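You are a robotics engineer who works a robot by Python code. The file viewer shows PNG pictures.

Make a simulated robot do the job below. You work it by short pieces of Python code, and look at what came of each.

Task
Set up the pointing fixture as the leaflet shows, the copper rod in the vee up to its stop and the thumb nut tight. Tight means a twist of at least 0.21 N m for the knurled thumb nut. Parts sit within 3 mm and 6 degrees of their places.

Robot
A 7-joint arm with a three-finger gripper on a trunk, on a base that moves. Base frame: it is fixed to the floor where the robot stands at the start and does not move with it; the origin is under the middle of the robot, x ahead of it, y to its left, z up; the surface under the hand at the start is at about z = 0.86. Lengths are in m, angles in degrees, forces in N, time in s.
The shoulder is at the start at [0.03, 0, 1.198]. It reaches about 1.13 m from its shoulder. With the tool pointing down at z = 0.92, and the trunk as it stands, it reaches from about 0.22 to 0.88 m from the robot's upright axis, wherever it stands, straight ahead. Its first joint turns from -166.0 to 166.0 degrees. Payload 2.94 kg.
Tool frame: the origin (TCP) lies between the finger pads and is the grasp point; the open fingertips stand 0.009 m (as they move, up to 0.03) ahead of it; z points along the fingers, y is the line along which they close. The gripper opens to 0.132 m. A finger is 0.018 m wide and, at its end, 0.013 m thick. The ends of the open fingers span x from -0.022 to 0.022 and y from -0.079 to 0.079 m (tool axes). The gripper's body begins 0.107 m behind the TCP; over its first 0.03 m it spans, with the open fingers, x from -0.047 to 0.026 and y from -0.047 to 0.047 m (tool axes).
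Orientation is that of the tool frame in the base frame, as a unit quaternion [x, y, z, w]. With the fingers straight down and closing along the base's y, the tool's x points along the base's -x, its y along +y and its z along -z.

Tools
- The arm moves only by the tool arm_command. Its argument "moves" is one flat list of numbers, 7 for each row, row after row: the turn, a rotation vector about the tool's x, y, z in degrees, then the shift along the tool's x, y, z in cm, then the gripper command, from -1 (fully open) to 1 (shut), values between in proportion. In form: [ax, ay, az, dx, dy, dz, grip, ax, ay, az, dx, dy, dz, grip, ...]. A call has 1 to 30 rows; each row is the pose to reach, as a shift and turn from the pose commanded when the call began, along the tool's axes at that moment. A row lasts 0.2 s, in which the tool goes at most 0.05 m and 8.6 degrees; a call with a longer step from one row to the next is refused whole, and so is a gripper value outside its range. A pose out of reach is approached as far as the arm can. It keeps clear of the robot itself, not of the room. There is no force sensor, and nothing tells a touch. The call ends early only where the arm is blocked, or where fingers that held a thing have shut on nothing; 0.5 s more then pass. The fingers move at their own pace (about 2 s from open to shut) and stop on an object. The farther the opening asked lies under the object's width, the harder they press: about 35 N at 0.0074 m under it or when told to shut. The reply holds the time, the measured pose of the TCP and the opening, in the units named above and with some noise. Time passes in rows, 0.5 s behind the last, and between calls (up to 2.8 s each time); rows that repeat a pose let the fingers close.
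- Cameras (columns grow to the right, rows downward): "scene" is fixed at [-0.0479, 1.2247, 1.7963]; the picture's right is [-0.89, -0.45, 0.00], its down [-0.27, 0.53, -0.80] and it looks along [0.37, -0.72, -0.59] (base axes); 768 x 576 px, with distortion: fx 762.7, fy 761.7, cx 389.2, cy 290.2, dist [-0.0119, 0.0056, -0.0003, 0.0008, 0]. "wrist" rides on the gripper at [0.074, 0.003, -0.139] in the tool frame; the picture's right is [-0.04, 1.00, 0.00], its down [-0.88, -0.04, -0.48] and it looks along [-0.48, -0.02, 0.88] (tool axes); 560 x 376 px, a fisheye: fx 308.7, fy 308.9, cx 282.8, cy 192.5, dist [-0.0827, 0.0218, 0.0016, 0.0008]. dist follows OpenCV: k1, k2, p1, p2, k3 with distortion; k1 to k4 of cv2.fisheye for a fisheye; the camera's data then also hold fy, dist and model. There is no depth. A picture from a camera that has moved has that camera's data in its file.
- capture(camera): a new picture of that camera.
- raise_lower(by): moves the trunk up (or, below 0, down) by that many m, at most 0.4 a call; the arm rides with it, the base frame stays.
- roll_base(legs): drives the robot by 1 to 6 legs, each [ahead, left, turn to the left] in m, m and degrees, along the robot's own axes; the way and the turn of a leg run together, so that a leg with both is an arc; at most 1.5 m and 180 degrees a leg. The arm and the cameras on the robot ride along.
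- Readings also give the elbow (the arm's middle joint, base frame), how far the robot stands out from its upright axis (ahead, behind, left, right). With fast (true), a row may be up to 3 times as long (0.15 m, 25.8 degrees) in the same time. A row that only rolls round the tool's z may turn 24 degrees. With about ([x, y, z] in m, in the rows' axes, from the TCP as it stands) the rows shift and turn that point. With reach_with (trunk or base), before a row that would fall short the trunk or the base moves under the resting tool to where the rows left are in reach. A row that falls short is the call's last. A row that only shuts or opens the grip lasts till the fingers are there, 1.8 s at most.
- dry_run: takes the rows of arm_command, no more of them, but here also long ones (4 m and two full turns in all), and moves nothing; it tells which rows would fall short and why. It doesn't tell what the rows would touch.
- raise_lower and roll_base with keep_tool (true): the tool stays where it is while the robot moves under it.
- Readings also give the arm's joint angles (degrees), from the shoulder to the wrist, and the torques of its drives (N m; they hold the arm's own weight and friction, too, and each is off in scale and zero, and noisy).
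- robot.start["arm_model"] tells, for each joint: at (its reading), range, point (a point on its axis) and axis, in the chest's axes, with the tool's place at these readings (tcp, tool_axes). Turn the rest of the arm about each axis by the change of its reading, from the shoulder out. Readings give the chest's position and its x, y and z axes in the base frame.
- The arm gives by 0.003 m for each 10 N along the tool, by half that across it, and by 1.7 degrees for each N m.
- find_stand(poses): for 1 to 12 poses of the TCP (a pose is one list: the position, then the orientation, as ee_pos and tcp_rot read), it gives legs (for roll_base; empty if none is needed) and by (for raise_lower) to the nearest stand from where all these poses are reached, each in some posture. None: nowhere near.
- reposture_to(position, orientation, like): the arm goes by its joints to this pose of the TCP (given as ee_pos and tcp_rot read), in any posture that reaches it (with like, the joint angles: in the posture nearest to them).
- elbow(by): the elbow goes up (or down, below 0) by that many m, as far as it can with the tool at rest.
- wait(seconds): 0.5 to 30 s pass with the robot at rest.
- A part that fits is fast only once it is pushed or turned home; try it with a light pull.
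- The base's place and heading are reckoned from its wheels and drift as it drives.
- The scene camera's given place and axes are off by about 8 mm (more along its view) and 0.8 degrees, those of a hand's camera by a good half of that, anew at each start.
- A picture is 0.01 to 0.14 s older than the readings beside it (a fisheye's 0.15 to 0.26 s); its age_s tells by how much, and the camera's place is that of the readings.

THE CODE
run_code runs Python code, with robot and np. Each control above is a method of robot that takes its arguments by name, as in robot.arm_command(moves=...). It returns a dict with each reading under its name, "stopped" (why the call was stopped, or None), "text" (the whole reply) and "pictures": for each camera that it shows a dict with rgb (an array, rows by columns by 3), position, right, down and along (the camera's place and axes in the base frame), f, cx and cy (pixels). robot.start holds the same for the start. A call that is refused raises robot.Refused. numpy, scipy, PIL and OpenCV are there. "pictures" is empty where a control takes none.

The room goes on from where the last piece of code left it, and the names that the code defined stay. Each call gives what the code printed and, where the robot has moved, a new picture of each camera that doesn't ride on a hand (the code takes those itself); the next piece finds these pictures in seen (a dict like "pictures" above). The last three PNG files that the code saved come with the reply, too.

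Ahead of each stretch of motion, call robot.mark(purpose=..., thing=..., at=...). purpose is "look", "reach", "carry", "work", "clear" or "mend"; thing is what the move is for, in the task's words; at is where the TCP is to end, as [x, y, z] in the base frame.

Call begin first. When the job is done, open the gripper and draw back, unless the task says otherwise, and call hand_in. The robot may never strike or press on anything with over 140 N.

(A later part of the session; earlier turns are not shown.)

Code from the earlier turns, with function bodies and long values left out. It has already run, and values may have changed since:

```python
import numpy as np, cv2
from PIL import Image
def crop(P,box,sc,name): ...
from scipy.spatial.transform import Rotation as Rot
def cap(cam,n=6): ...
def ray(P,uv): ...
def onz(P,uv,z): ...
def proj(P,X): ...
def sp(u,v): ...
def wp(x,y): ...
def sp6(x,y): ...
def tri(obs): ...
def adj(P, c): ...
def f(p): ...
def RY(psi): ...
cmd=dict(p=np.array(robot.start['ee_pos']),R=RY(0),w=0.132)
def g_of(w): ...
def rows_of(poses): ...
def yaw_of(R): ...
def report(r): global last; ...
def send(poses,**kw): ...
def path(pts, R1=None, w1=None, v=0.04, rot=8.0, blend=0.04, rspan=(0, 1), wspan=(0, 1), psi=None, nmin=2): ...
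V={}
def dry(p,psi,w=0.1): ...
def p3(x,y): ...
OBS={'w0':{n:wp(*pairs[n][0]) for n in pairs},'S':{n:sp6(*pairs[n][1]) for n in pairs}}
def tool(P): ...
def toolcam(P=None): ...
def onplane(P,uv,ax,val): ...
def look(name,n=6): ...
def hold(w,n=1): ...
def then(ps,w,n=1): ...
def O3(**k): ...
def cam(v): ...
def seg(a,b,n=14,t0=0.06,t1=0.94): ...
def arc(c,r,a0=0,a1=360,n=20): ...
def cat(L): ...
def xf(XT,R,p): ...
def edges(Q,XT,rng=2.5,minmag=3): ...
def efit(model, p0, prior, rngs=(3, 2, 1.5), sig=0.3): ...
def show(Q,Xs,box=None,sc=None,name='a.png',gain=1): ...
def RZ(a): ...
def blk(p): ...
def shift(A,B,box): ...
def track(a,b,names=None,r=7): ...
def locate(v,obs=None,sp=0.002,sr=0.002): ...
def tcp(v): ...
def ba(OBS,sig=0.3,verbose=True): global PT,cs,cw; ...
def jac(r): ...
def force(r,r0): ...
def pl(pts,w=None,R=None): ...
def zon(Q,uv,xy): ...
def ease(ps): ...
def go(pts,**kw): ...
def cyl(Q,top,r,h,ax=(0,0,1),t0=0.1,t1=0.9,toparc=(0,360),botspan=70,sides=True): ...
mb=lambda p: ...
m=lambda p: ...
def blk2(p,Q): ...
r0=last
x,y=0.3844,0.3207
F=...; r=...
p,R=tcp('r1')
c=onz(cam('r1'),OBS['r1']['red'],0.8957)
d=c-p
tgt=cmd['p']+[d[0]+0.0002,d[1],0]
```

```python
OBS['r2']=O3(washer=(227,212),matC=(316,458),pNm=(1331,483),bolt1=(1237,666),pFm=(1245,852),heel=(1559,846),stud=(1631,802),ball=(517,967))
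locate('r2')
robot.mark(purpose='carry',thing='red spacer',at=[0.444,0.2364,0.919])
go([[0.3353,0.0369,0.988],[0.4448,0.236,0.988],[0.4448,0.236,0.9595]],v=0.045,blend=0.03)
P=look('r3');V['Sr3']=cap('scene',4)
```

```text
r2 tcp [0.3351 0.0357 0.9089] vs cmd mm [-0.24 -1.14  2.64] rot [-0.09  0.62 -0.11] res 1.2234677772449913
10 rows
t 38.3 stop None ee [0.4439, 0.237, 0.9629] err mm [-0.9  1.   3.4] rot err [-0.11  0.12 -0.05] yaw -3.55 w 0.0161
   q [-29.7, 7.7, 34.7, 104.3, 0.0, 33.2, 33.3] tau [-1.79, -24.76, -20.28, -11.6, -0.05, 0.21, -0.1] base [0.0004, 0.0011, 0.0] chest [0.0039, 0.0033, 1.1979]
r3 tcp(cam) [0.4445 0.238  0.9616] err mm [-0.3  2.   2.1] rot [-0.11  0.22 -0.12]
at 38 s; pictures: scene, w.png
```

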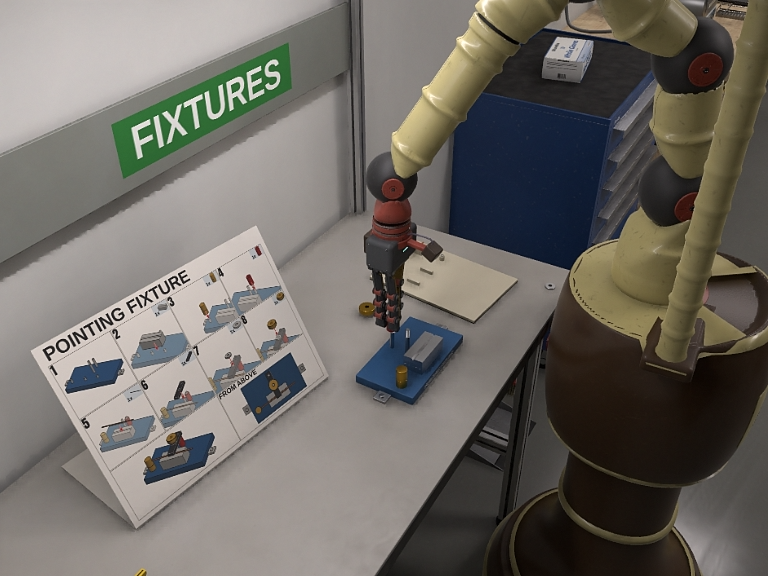

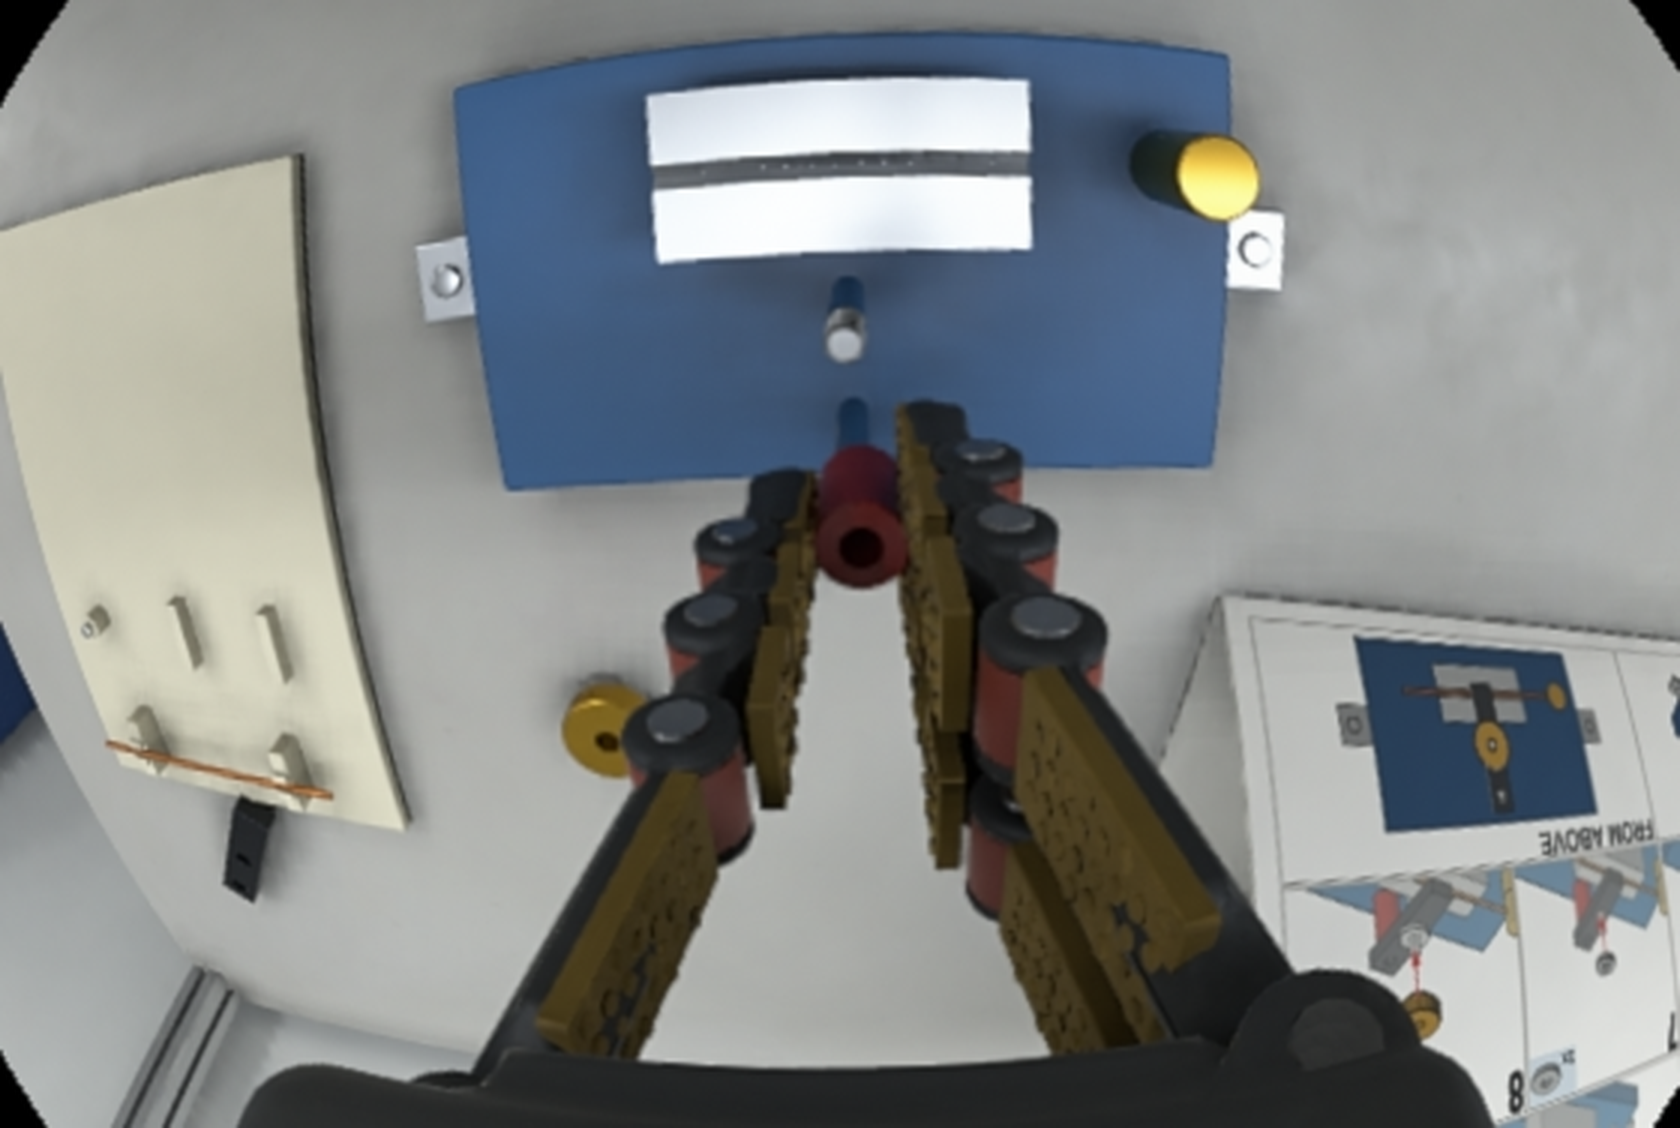

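```python
OBS['r3']=O3(pNm=(454,90),pNp=(1230,55),pFm=(506,490),pFp=(1211,466),bolt1=(446,281),bolt2=(1255,250),stud=(845,344.5),nut=(607,742),rodA=(107,743),rodB=(331,796),matB=(404,830),matA=(119,765),ball=(88,631),sh1=(243,858),sh2=(239,885))
OBS['b4']=O3(pNm=(193,408),pNp=(945,325),pFm=(305,749),stud=(469,749),heel=(529,808),nut=(429,939),rodA=(50,878),rodB=(227,947),matB=(294,971))
ba(OBS)
Q=cam('r3');p7,R7=tcp('r3')
m=lambda p:[(Q,cat([cyl(Q,p[:3],p[3],0.031,ax=(p[4],p[5],1),t0=0.35),arc(p[:3],p[6])]))]
pq=efit(m,np.r_[p7+R7@[0,0,0.013],0.0088,0,0,0.0043],[.002,.002,.0003,.0005,.01,.01,.0005])
print('top',pq[:3],'bottom',pq[:3]-0.031*np.array([pq[4],pq[5],1]),'pin',PT['heel'],'tcp',p7)
show(Q,[m(pq)[0][1][0],cyl(Q,PT['heel'],0.004,0.038,toparc=None)[0],cyl(Q,PT['stud'],0.004,0.0568)[0]])
crop(V['Sr3'],(360,300,440,380),10,'b.png')
```

```text
w0 [ 0.0002 -0.0006  0.0004  0.0014 -0.001   0.0008] tcp-cmd [ 1.5 -1.  -0.2]
v1 [-0.0003  0.0001  0.0013  0.0004  0.0008  0.0003] tcp-cmd [-0.3 -0.   0.1]
v2 [-0.0004 -0.0005 -0.0006  0.0004  0.0042  0.0053] tcp-cmd [ 4.4 -3.  11.7]
v6 [ 0.0011 -0.0008 -0.001  -0.0002  0.001  -0.0017] tcp-cmd [-1.   1.9  2.3]
v3 [-0.0007 -0.0013  0.0005  0.0008  0.003   0.002 ] tcp-cmd [-1.1 -0.5  2.4]
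v4 [ 0.0013 -0.0018  0.0006 -0.0011 -0.0002  0.0004] tcp-cmd [-0.8 -0.1  1.2]
v7 [ 0.002   0.0035 -0.003  -0.0012 -0.0018 -0.0021] tcp-cmd [-0.2  1.5  5.1]
v8 [ 0.0007  0.0008 -0.0003 -0.002  -0.0003 -0.0014] tcp-cmd [-1.   0.7  1.7]
v9 [-0.0009 -0.0007  0.0002  0.0004 -0.0014  0.0009] tcp-cmd [-0.5  0.2  5.3]
b1 [-0.0006 -0.      0.0005 -0.0002 -0.0004 -0.0005] tcp-cmd [-0.9  0.   2.1]
b2 [ 0.0006 -0.0004  0.0004 -0.0008 -0.0014 -0.0009] tcp-cmd [-0.8 -0.7  1.9]
b3 [-0.     -0.0013 -0.0016 -0.0006  0.0006 -0.0005] tcp-cmd [-1.4  0.1  2.2]
r1 [ 0.0011  0.      0.0015  0.0005 -0.0028 -0.0004] tcp-cmd [-0.4 -0.5  1.8]
r2 [-0.0001  0.0008 -0.0001  0.0014  0.001   0.0001] tcp-cmd [-0.3 -1.6  2.2]
r3 [-0.0002  0.0011 -0.0008 -0.0003 -0.0014 -0.0017] tcp-cmd [0.3 1.5 3.3]
b4 [ 0.0001  0.0002 -0.0007  0.0011  0.0019  0.0008] tcp-cmd [-1.2  0.1  4.8]
cost 198.92861248857963 374 cw [-0.0009 -0.0025 -0.0007 -0.0067 -0.0034 -0.0042] [0.0005 0.0004 0.0009 0.001  0.0012 0.0014] cs [-0.004  -0.0036  0.0113  0.0117  0.0074  0.0009]
ball [ 0.4848 -0.0912  0.8765]
bolt1 [0.3927 0.1268 0.8653]
bolt2 [0.4065 0.351  0.8653]
brass [0.2826 0.0134 0.8942]
heel [0.4441 0.2361 0.9119]
matA [ 0.5671 -0.1399  0.8641]
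matB [0.5962 0.0369 0.8642]
matC [ 0.312  -0.0967  0.8639]
nut [0.5455 0.1452 0.8742]
pFm [0.4548 0.1361 0.8739]
pFp [0.4671 0.3347 0.8737]
pNm [0.34   0.1431 0.8736]
pNp [0.352  0.3419 0.8737]
pin1 [0.3761 0.2139 0.8845]
pin2 [0.3794 0.2662 0.8845]
pinS [0.3828 0.3209 0.8898]
red [0.3343 0.0365 0.8959]
rodA [ 0.5414 -0.1153  0.8808]
rodB [0.5642 0.0226 0.8809]
sh1 [ 0.6168 -0.0711  0.8712]
sh2 [ 0.6404 -0.0924  0.8681]
stud [0.4122 0.2382 0.9301]
v1 [ 0.5161 -0.191   0.8873]
v2 [ 0.5238 -0.1538  0.8876]
v3 [ 0.6023 -0.1695  0.8865]
v4 [ 0.5945 -0.2069  0.8867]
washer [ 0.2443 -0.11    0.8607]
fit [ 0.4456  0.2379  0.9498  0.0087 -0.0035  0.0086  0.0041] sd [0.0002 0.     0.0003 0.     0.0039 0.0043 0.    ] med res px 0.2 n 73
top [0.4456 0.2379 0.9498] bottom [0.4457 0.2376 0.9188] pin [0.4441 0.2361 0.9119] tcp [0.4451 0.2375 0.9628]
a.png box (255, 76, 317, 210) sc 6
at 38 s; pictures: a.png, b.png
```

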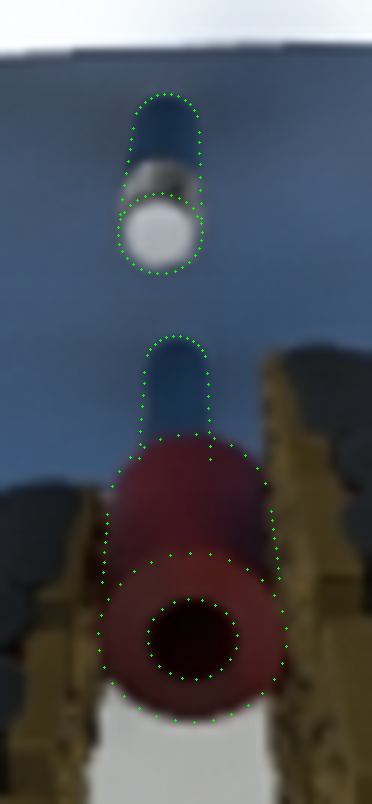

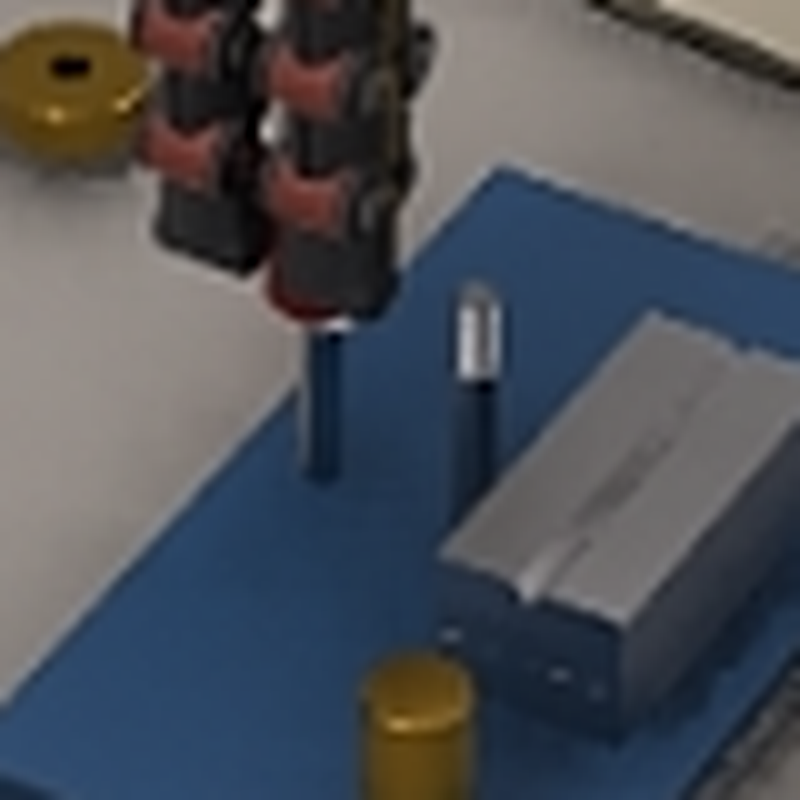

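```python
r0=last
robot.mark(purpose='carry',thing='red spacer',at=[0.444,0.2361,0.918])
x,y=0.4434,0.2345
r=send(pl([[x,y,z] for z in(0.9575,0.955,0.9525,0.950,0.9475)]))
F=force(r,r0)
if F[2]<7:
    x+=np.clip(F[0],-5,5)*0.00012;y+=np.clip(F[1],-5,5)*0.00008
    r=send(pl([[x,y,z] for z in(0.941,0.933,0.925,0.919,0.9155,0.914)]));F=force(r,r0)
P=look('r4');print(shift(V['r3'],V['r4'],(275,168,299,196)))
```

```text
t 39.5 stop None ee [0.4432, 0.2344, 0.9497] err mm [-0.2 -0.1  2.2] rot err [-0.11  0.12 -0.05] yaw -3.55 w 0.0161
   q [-29.6, 8.6, 35.6, 104.3, 0.0, 31.6, 33.2] tau [-1.54, -25.6, -20.39, -9.74, -0.14, 0.43, -0.17] base [0.0004, 0.0011, 0.0] chest [0.0043, 0.0037, 1.1979]
   force on tool [ 2.   1.7 -1.2] moment [-0.2   0.28 -0.07]
t 40.9 stop None ee [0.443, 0.2347, 0.9193] err mm [-0.6  0.1  5.3] rot err [ 0.11 -0.12 -0.05] yaw -3.55 w 0.0161
   q [-29.5, 11.1, 37.3, 103.3, 0.2, 27.9, 32.9] tau [0.36, -23.21, -17.22, -8.55, -0.31, 0.38, -0.2] base [0.0004, 0.0011, 0.0] chest [0.0042, 0.0025, 1.1972]
   force on tool [0.4 4.3 5. ] moment [-0.4   0.19 -0.08]
r4 tcp(cam) [0.4439 0.2347 0.9196] err mm [0.3 0.  5.6] rot [ 0.12  0.02 -0.15]
Traceback (most recent call last):
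  File "code32", line 9, in <module>
    P=look('r4');print(shift(V['r3'],V['r4'],(275,168,299,196)))
                       ~~~~~^^^^^^^^^^^^^^^^^^^^^^^^^^^^^^^^^^^
  File "code16", line 4, in shift
    M=np.eye(2,3,dtype=np.float32);cc,M=cv2.findTransformECC(a,b,M,cv2.MOTION_TRANSLATION);return M[:,2],cc
                                        ~~~~~~~~~~~~~~~~~~~~^^^^^^^^^^^^^^^^^^^^^^^^^^^^^^
cv2.error: OpenCV(4.12.0) /io/opencv/modules/video/src/ecc.cpp:589: error: (-7:Iterations do not converge) The algorithm stopped before its convergence. The correlation is going to be minimized. Images may be uncorrelated or non-overlapped in function 'findTransformECC'
at 41 s; pictures: scene, w.png
```

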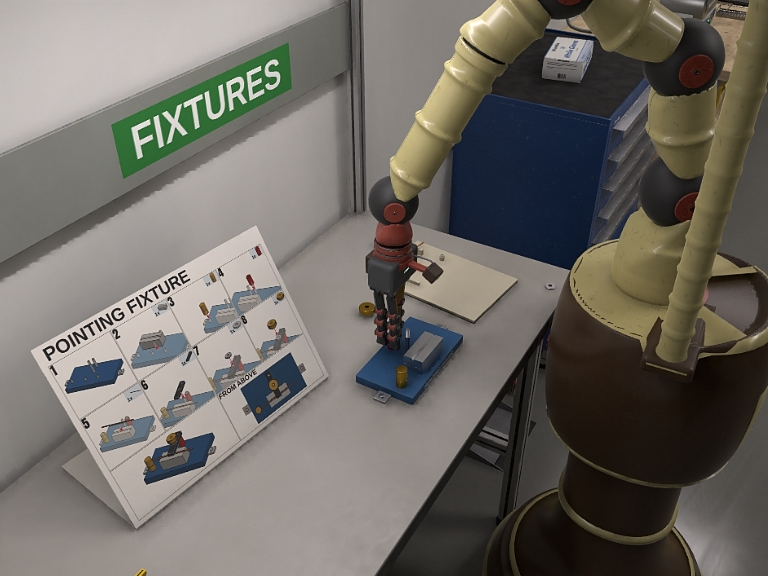

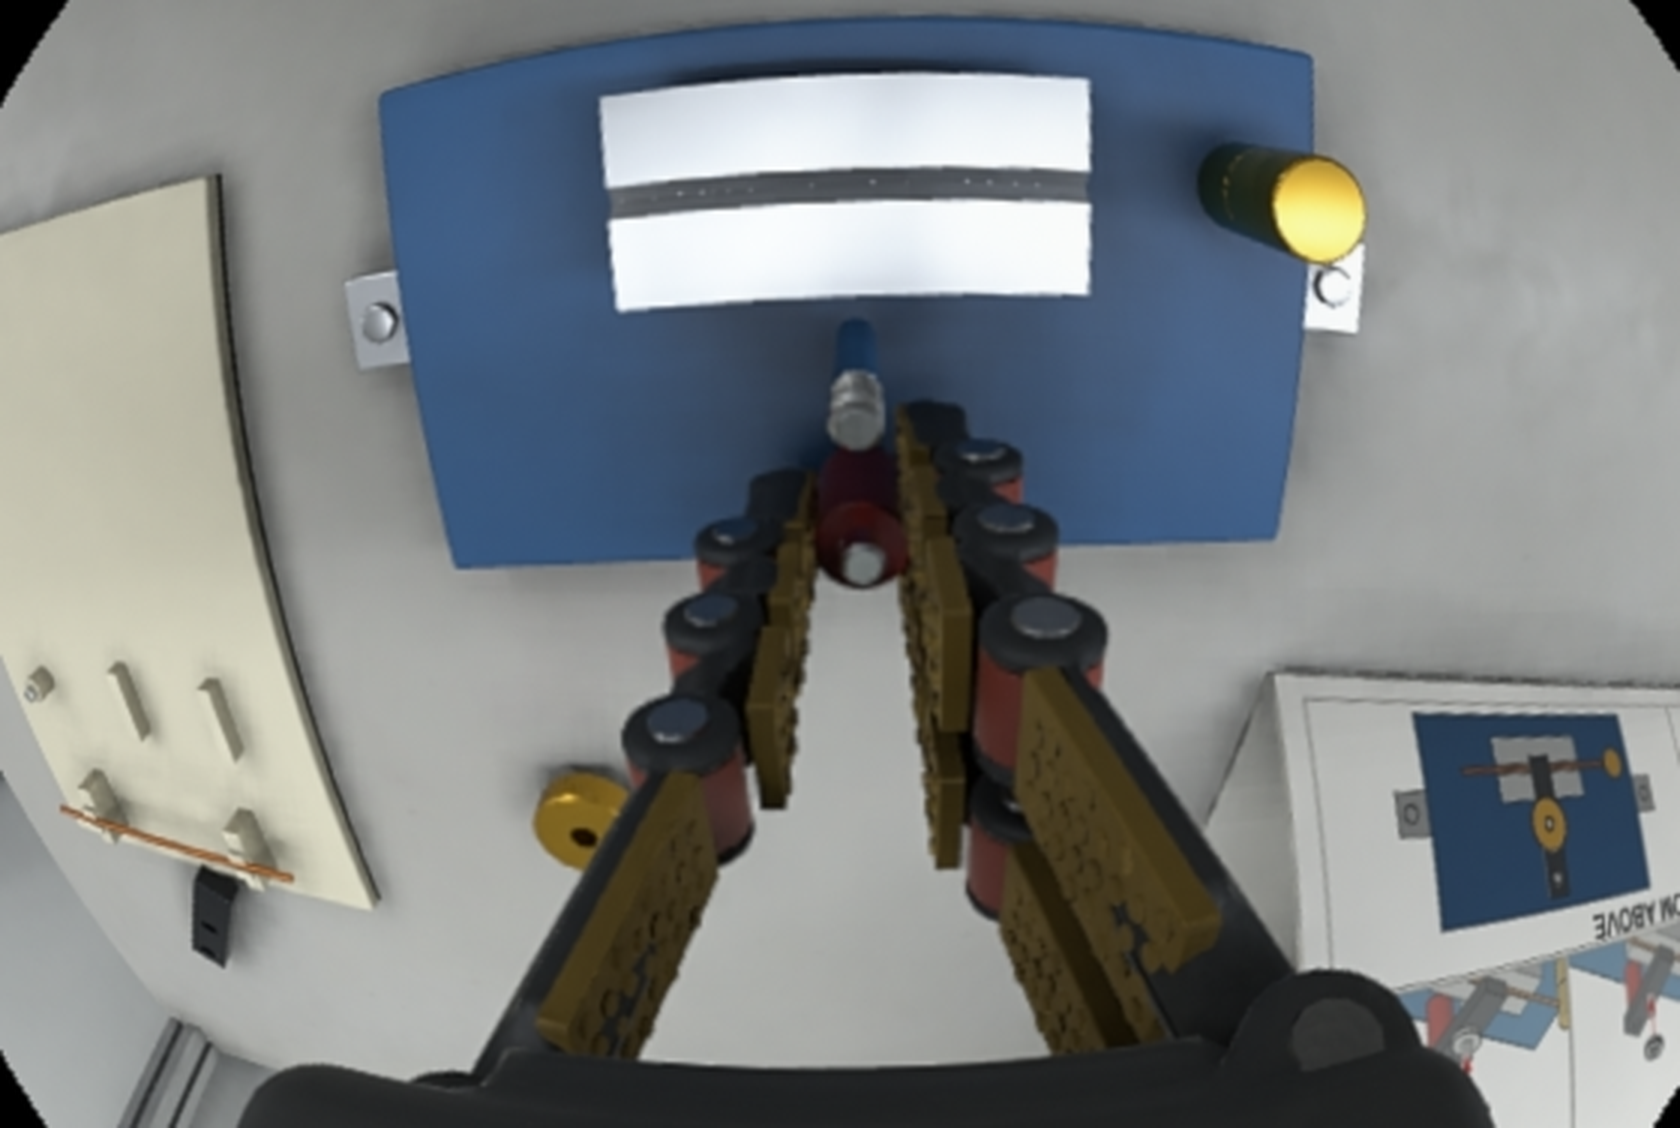

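```python
OBS['r4']=O3(pNm=(380,96),pNp=(1313,55),pFm=(455,569),pFp=(1276,540),bolt1=(378,324),bolt2=(1335,287),stud=(856.5,427),heel=(863,564),nut=(583,838),rodA=(62,808),rodB=(293,879),matB=(372,910),ball=(30,694),sh1=(210,927))
locate('r4')
def groove(p,Q):
    g=p[4]/2
    XT=cat([seg((-g,-.04,0),(-g,.04,0)),seg((g,-.04,0),(g,.04,0))]+[seg((s*p[5]/2,-.04,0),(s*p[5]/2,.04,0)) for s in(1,-1)]+[seg((-.019,s*p[6]/2,0),(.019,s*p[6]/2,0)) for s in(1,-1)])
    return [(Q,xf(XT,RZ(p[3]),p[:3]))]
pg=efit(lambda p:sum([groove(p,cam(v)) for v in('r4','r3','b3','b4','r1')],[]),[0.3785,0.240,0.905,-3.5,0.0055,0.0385,0.0805],[.002,.002,.002,1,.001,.001,.001])
pst=efit(lambda p:[(cam(v),cyl(cam(v),p[:3],p[3],0.038)) for v in('r4','r3')],[0.3828,0.3209,0.912,0.01],[.002]*4)
def rodm(p,Q,t0=0.02,t1=0.98,n=30):
    a,b=p[:3],p[3:6];u=(b-a)/np.linalg.norm(b-a);X,Tn=seg(a,b,n,t0,t1);nrm=np.cross(u,X-Q['position']);nrm/=np.linalg.norm(nrm,axis=1,keepdims=True)
    return [(Q,(np.vstack([X+p[6]*nrm,X-p[6]*nrm]),np.vstack([Tn,Tn])))]
prod=efit(lambda p:sum([rodm(p,cam(v)) for v in('v1','v2','v3','r4','r3')],[]),np.r_[PT['rodA'],PT['rodB'],0.0016],[.0005]*6+[.001],rngs=(1,1))
a=crop(V['v2'],(315,240,365,360),8,'a.png');b=crop(V['v3'],(340,220,390,340),8,'a.png');c=crop(V['v1'],(300,195,350,315),8,'a.png')
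Image.fromarray(np.hstack([a,b,c])).save('a.png')
crop(V['r4'],(420,220,560,376),7,'b.png').rotate(180).save('b.png')
```

```text
r4 tcp [0.4435 0.2354 0.9185] vs cmd mm [-0.12  0.77  4.53] rot [-0.04  0.03 -0.13] res 0.7483455301332463
fit [ 0.3782  0.2403  0.9054 -3.7878  0.0057  0.0384  0.0804] sd [0.     0.     0.0001 0.037  0.     0.     0.0001] med res px 0.12 n 415
fit [0.3829 0.3208 0.913  0.0095] sd [0.0001 0.0003 0.0006 0.0001] med res px 0.34 n 110
fit [ 0.5412 -0.1152  0.8807  0.5644  0.0226  0.8809  0.0018] sd [0.0001 0.0005 0.0001 0.0001 0.0005 0.0001 0.    ] med res px 0.24 n 258
at 41 s; pictures: a.png, b.png
```

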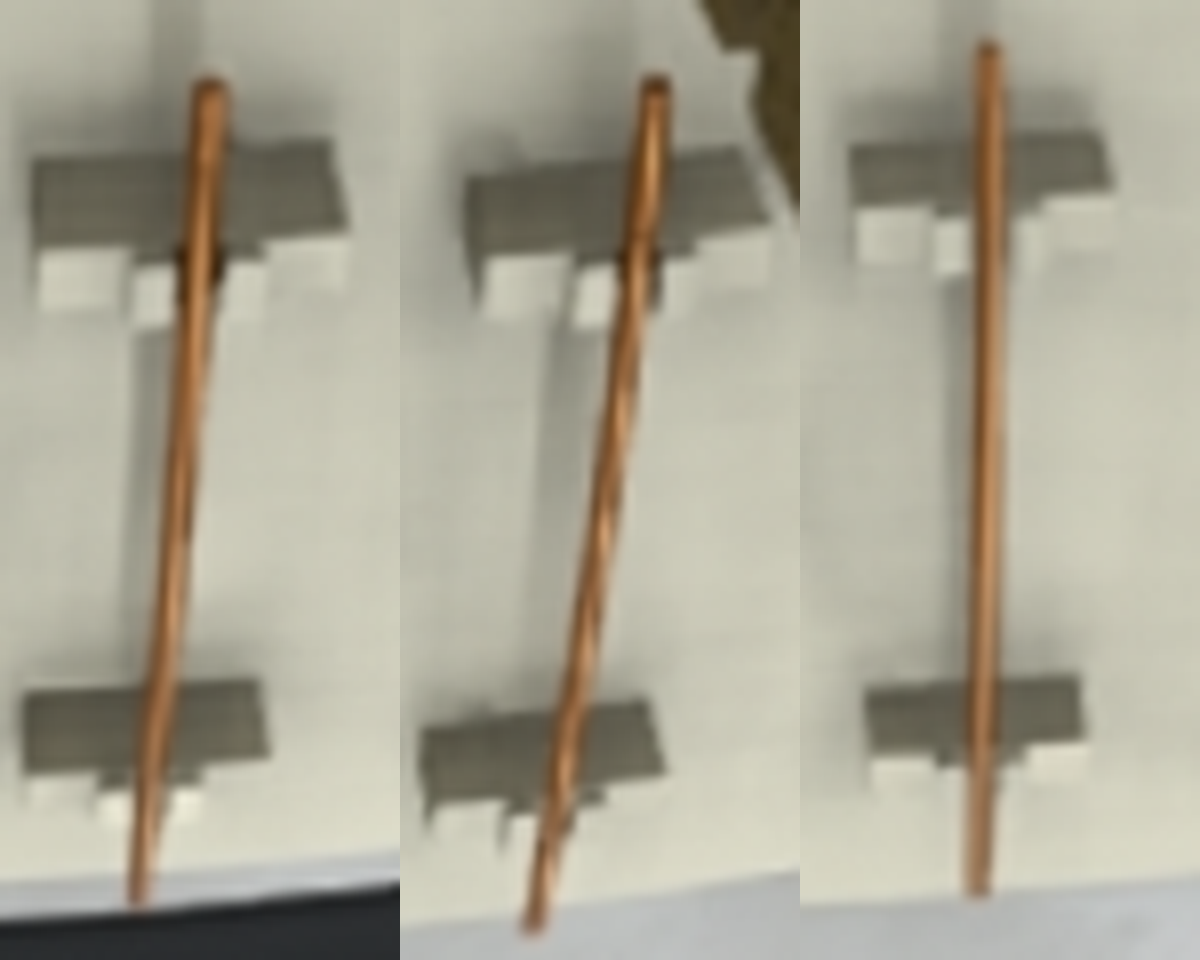

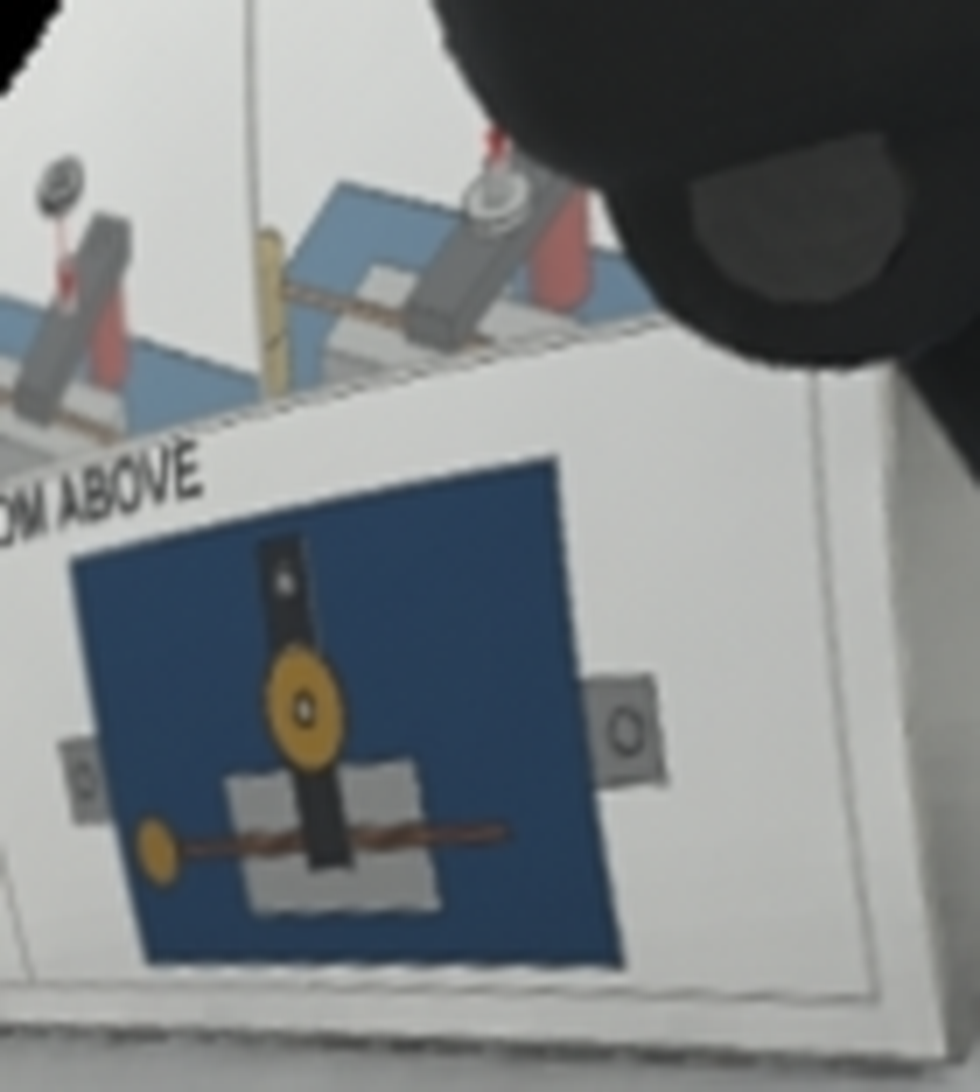

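```python
T=toolcam()
ws=np.array([.1319,.1093,.1016,.0801,.0449,.0359,.019,.0161])
K=onplane(T,[p3(*u) for u in[(1530,683),(1427,648),(1393,634),(1304,614),(1167,606),(1132,607),(1057,615),(1047,617)]],0,0.0235);print(np.c_[ws/2,K,K[:,1]-ws/2,K[:,2]-K[0,2]+.009])
K=onplane(T,[p3(*u) for u in[(234,802),(326,759),(356,746),(437,728),(567,715),(599,716),(666,719),(677,720)]],0,0.0105);print(np.c_[ws/2,K,K[:,1]+ws/2,K[:,2]-K[0,2]+.009])
robot.mark(purpose='clear',thing='red spacer',at=[x,y,0.975])
send(pl([[x,y,0.9163]])+pl([[x,y,0.9163]],w=0.032))
rc=(prod[:3]+prod[3:6])/2;print(rc)
robot.mark(purpose='reach',thing='copper rod',at=[rc[0],rc[1],0.906])
go([[x,y,0.985],[rc[0],rc[1],0.985],[rc[0],rc[1],0.925]],psi=-99.56,w1=0.020,v=0.045,blend=0.028,rspan=(0.14,0.95),wspan=(0.3,0.7))
P=look('c1')
```

```text
[[ 0.0659  0.0235  0.0787 -0.0726  0.0127  0.009 ]
 [ 0.0546  0.0235  0.0671 -0.0635  0.0125  0.0181]
 [ 0.0508  0.0235  0.0637 -0.0601  0.0129  0.0216]
 [ 0.0401  0.0235  0.0533 -0.0545  0.0132  0.0271]
 [ 0.0225  0.0235  0.0362 -0.0512  0.0137  0.0304]
 [ 0.018   0.0235  0.0319 -0.0511  0.0139  0.0305]
 [ 0.0095  0.0235  0.0227 -0.0521  0.0132  0.0295]
 [ 0.008   0.0235  0.0215 -0.0524  0.0135  0.0292]]
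[[ 0.0659  0.0105 -0.0791 -0.0719 -0.0131  0.009 ]
 [ 0.0546  0.0105 -0.0681 -0.0618 -0.0135  0.0191]
 [ 0.0508  0.0105 -0.0645 -0.0588 -0.0137  0.0221]
 [ 0.0401  0.0105 -0.0535 -0.0543 -0.0135  0.0266]
 [ 0.0225  0.0105 -0.0359 -0.0511 -0.0135  0.0298]
 [ 0.018   0.0105 -0.0316 -0.0513 -0.0137  0.0296]
 [ 0.0095  0.0105 -0.0229 -0.0519 -0.0134  0.029 ]
 [ 0.008   0.0105 -0.0215 -0.0521 -0.0135  0.0288]]
t 42.1 stop None ee [0.4435, 0.2345, 0.9185] err mm [-0.1 -0.1  2.2] rot err [ 0.    0.   -0.05] yaw -3.55 w 0.0322
   q [-29.5, 11.2, 37.3, 103.3, 0.2, 27.9, 32.9] tau [-0.88, -26.32, -20.22, -9.59, -0.11, 0.21, -0.22] base [0.0004, 0.0011, 0.0] chest [0.0049, 0.0035, 1.1972]
[ 0.5528 -0.0463  0.8808]
20 rows
t 46.3 stop None ee [0.5521, -0.0464, 0.9275] err mm [-0.7 -0.1  2.5] rot err [ 0.01  0.16 -0.1 ] yaw -99.66 w 0.0214
   q [5.3, 15.8, 34.7, 96.5, 0.3, 32.8, 94.1] tau [-1.87, -28.79, -21.7, -11.11, -0.12, 0.14, -0.04] base [0.0004, 0.0011, 0.0] chest [0.0057, 0.0003, 1.1964]
c1 tcp(cam) [ 0.5522 -0.0463  0.9267] err mm [-0.6  0.   1.7] rot [ 0.24  0.11 -0.07]
at 46 s; pictures: scene, w.png
```

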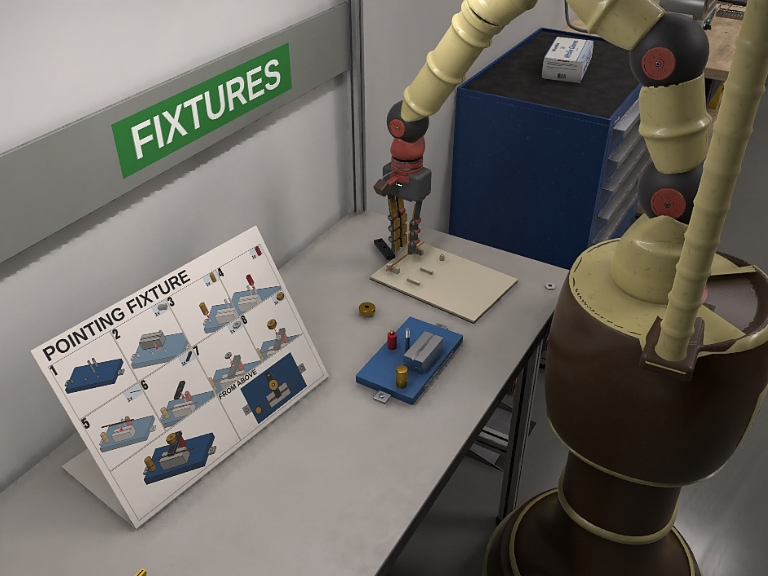

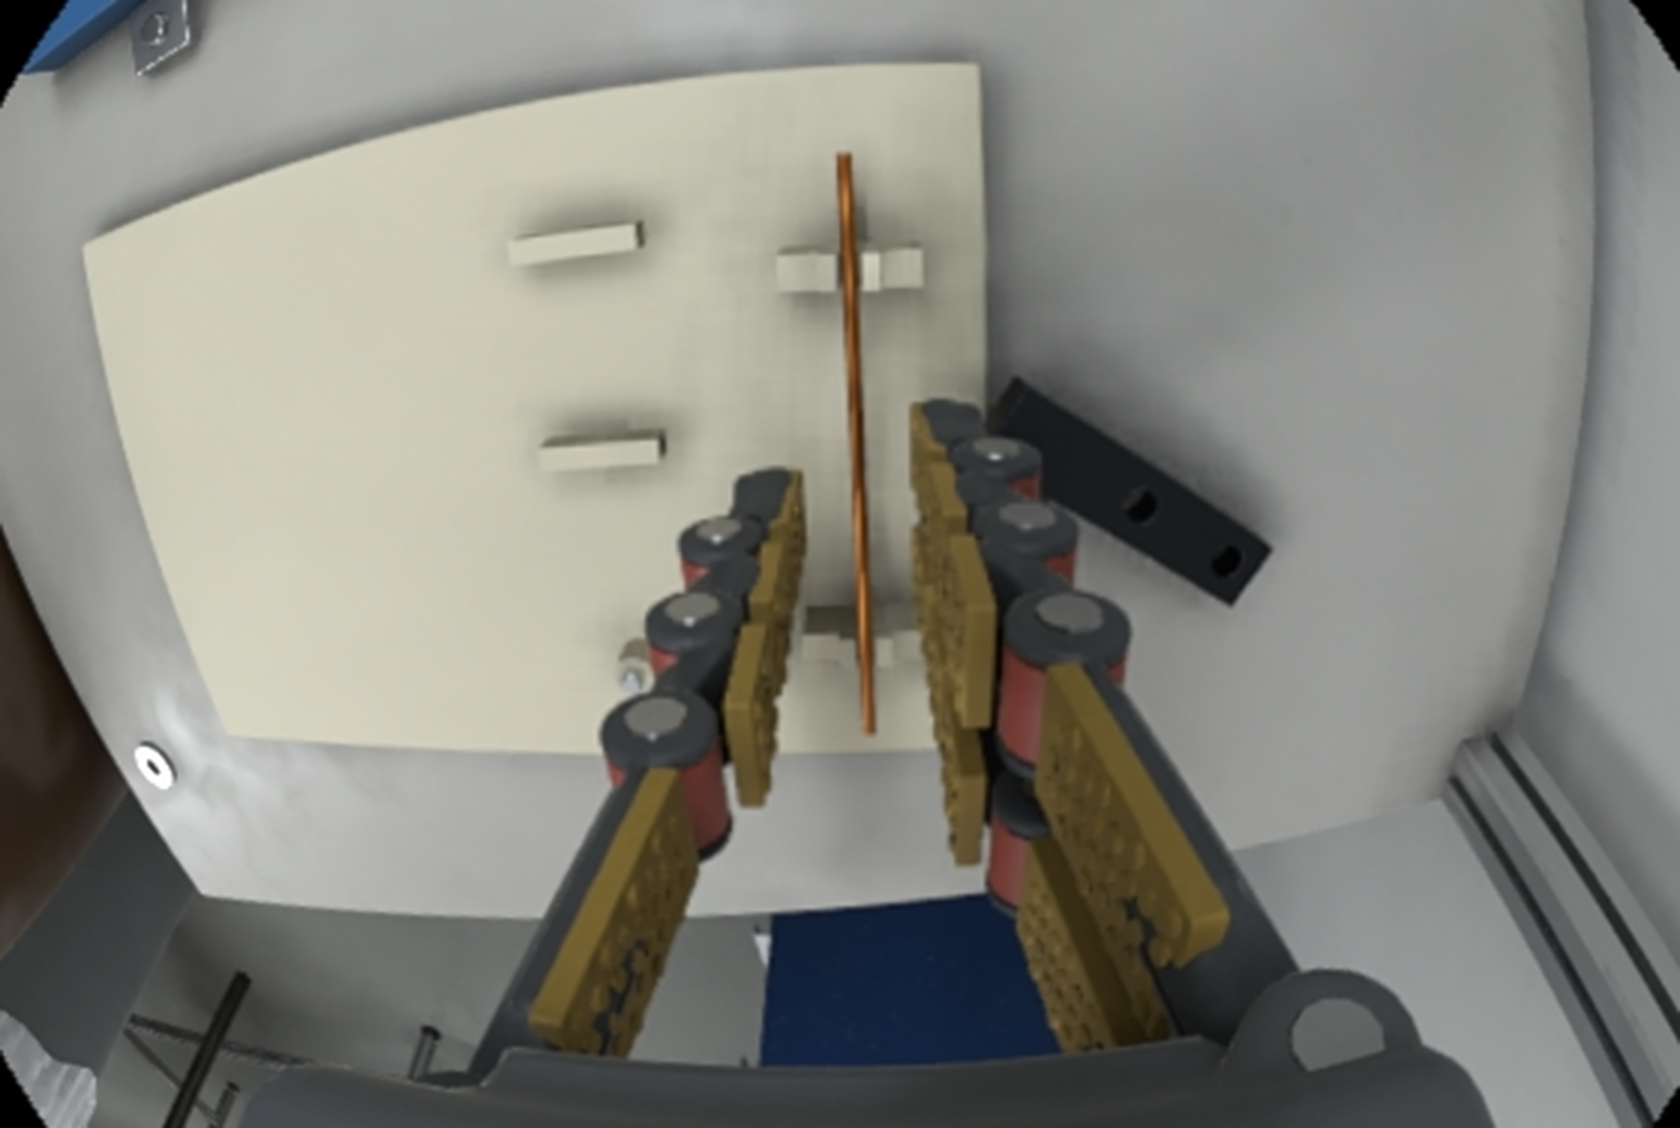

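```python
OBS['c1']=O3(rodB=(844,153),rodA=(869.5,732),matB=(979,65),matC=(228,735),washer=(154,767),ball=(631,682),sh1=(1140,506),sh2=(1226,561),bolt1=(153,26))
ba(OBS)
prod=efit(lambda p:sum([rodm(p,cam(v)) for v in('v1','v2','v3','r4','r3','c1')],[]),np.r_[PT['rodA'],PT['rodB'],0.0016],[.0005]*6+[.001],rngs=(1,1))
p,R=tcp('c1');print(R.T@(prod[:3]-p),R.T@(prod[3:6]-p),(prod[:3]+prod[3:6])/2-p,Rot.from_matrix(R@cmd['R'].T).as_rotvec(degrees=True))
T=toolcam()
tp=np.array([[xx,s*0.0107,0.0293] for xx,s in[(.009,-1),(-.009,-1),(.022,1),(.004,1),(-.004,1)]]+[[.009,-.0237,.0293],[.022,.0237,.0293]])
Q=dict(T);Q['rgb']=V['c1']['rgb'];show(Q,[tp],box=(220,115,360,215),sc=9)
```

```text
w0 [ 0.0003 -0.0007  0.0004  0.0015 -0.0009  0.001 ] tcp-cmd [ 1.4 -0.9 -0.3]
v1 [-0.0002  0.0002  0.0014  0.0002  0.0008  0.0001] tcp-cmd [-0.4  0.1  0.1]
v2 [-0.0003 -0.0005 -0.0006  0.0002  0.0045  0.0054] tcp-cmd [ 4.3 -2.8 11.7]
v6 [ 0.0009 -0.0007 -0.001  -0.      0.0013 -0.0015] tcp-cmd [-0.9  1.8  2.3]
v3 [-0.0007 -0.0013  0.0005  0.0006  0.0032  0.0022] tcp-cmd [-1.2 -0.5  2.5]
v4 [ 0.0015 -0.0017  0.0002 -0.0005 -0.0002  0.0009] tcp-cmd [-1.  -0.2  1.6]
v7 [ 0.0019  0.0036 -0.0029 -0.001  -0.0016 -0.002 ] tcp-cmd [-0.1  1.5  5.1]
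v8 [ 0.0006  0.0009 -0.0002 -0.0018 -0.0002 -0.0012] tcp-cmd [-0.9  0.7  1.7]
v9 [-0.001  -0.0007  0.0003  0.0005 -0.0013  0.0011] tcp-cmd [-0.4  0.2  5.4]
b1 [-0.0007  0.      0.0004 -0.0003 -0.     -0.0005] tcp-cmd [-0.9 -0.   2.2]
b2 [ 0.0005 -0.0004  0.0003 -0.0008 -0.001  -0.0009] tcp-cmd [-0.8 -0.7  2. ]
b3 [-0.0001 -0.0012 -0.0016 -0.0007  0.0006 -0.0003] tcp-cmd [-1.3 -0.   2.2]
r1 [ 0.001   0.      0.0014  0.0004 -0.0025 -0.0002] tcp-cmd [-0.4 -0.6  1.9]
r2 [-0.0001  0.0007 -0.0001  0.0011  0.0011  0.0001] tcp-cmd [-0.3 -1.6  2.3]
r3 [-0.0004  0.0011 -0.0007 -0.0003 -0.0011 -0.0014] tcp-cmd [0.4 1.3 3.4]
b4 [ 0.      0.0003 -0.0007  0.0011  0.0019  0.0009] tcp-cmd [-1.1  0.   4.8]
r4 [ 0.0009 -0.0008  0.0007 -0.0001 -0.0022 -0.0011] tcp-cmd [-0.1  0.6  4.6]
c1 [ 0.0002  0.0004 -0.0004 -0.0001  0.0002 -0.0008] tcp-cmd [-0.4 -0.2  2.3]
cost 219.6377685581478 420 cw [-0.0006 -0.0024 -0.0006 -0.0066 -0.004  -0.004 ] [0.0004 0.0004 0.0008 0.0009 0.001  0.0013] cs [-0.0046 -0.004   0.0117  0.0114  0.0078  0.0012]
ball [ 0.4844 -0.091   0.8768]
bolt1 [0.3929 0.1269 0.8651]
bolt2 [0.4067 0.3511 0.865 ]
brass [0.2826 0.0135 0.8942]
heel [0.4441 0.2362 0.9118]
matA [ 0.5669 -0.1398  0.8641]
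matB [0.5961 0.0368 0.8643]
matC [ 0.312  -0.0967  0.8639]
nut [0.5454 0.1451 0.8742]
pFm [0.4549 0.136  0.874 ]
pFp [0.4673 0.3346 0.8737]
pNm [0.34   0.1431 0.8737]
pNp [0.3521 0.3419 0.8738]
pin1 [0.3762 0.214  0.8845]
pin2 [0.3795 0.2662 0.8846]
pinS [0.3829 0.321  0.8898]
red [0.3344 0.0366 0.8958]
rodA [ 0.5412 -0.1151  0.8808]
rodB [0.5641 0.0226 0.8809]
sh1 [ 0.6165 -0.0709  0.871 ]
sh2 [ 0.6401 -0.0922  0.8681]
stud [0.4122 0.2382 0.9301]
v1 [ 0.5159 -0.1909  0.8873]
v2 [ 0.5236 -0.1537  0.8876]
v3 [ 0.6021 -0.1694  0.8864]
v4 [ 0.5943 -0.2068  0.8866]
washer [ 0.2443 -0.11    0.8605]
fit [ 0.5412 -0.1151  0.8806  0.5641  0.0226  0.881   0.0017] sd [0.0001 0.0005 0.0001 0.0001 0.0005 0.0001 0.    ] med res px 0.29 n 309
[-0.0697  0.0004  0.0465] [0.0699 0.0001 0.0466] [ 0.0002  0.0002 -0.0465] [ 0.2327  0.1235 -0.025 ]
a.png box (220, 115, 360, 215) sc 9
at 46 s; pictures: a.png
```

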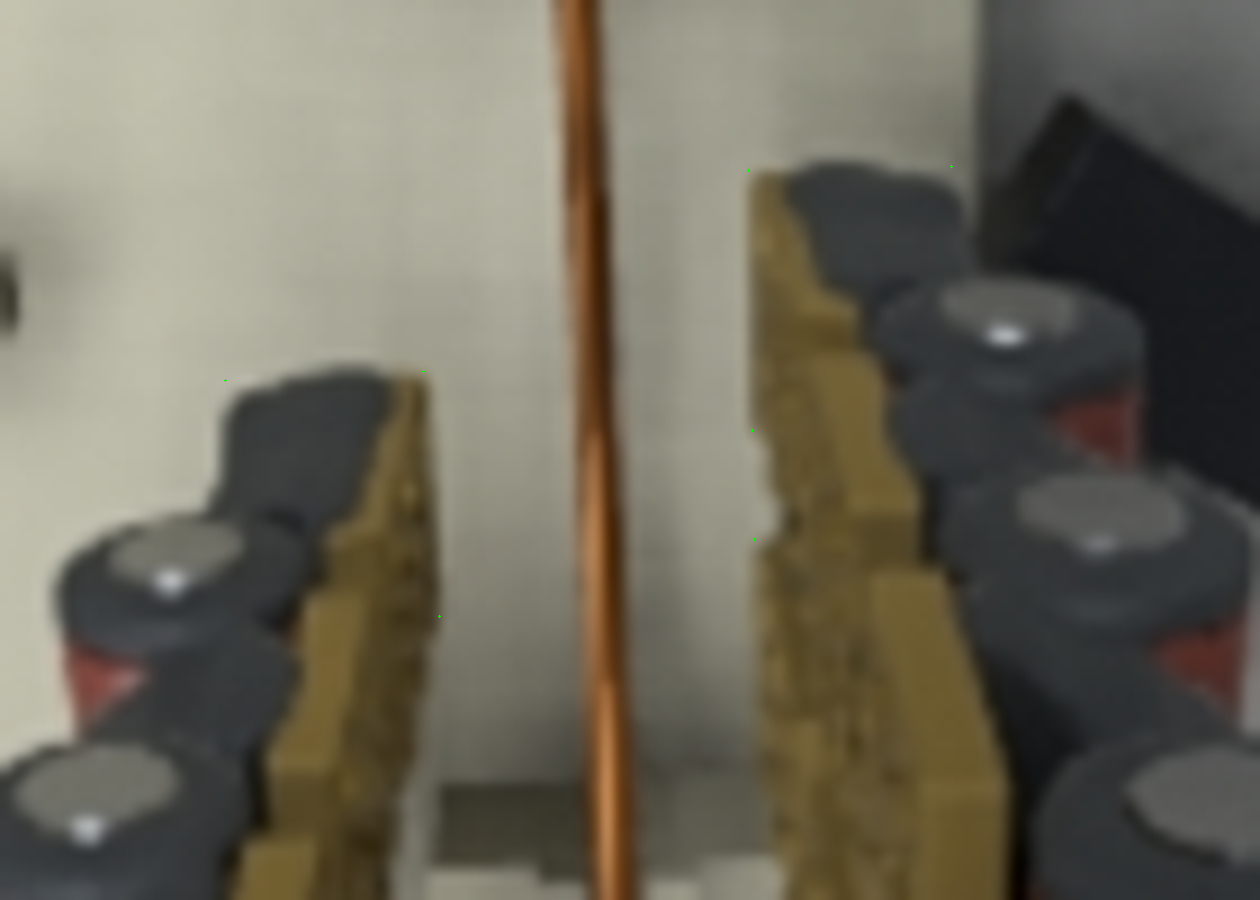

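```python
robot.mark(purpose='reach',thing='copper rod',at=[rc[0],rc[1],0.9048])
send(then(path([[rc[0]+0.0002,rc[1],0.9025]],v=0.01),0.0))
P=look('c2');V['Sc2']=cap('scene',4);crop(V['Sc2'],(365,215,445,290),10,'b.png')
```

```text
t 48.4 stop None ee [0.5512, -0.0474, 0.9054] err mm [-1.8 -1.1  2.9] rot err [ 0.1   0.24 -0.1 ] yaw -99.66 w 0.0029
   q [5.2, 17.7, 35.8, 95.7, 0.3, 30.7, 94.2] tau [-1.59, -28.91, -21.49, -10.21, -0.13, 0.34, -0.1] base [0.0004, 0.0011, 0.0] chest [0.0058, 0.0003, 1.1964]
c2 tcp(cam) [ 0.5535 -0.0461  0.9051] err mm [0.5 0.2 2.6] rot [ 0.22  0.17 -0.17]
at 48 s; pictures: scene, w.png, b.png
```

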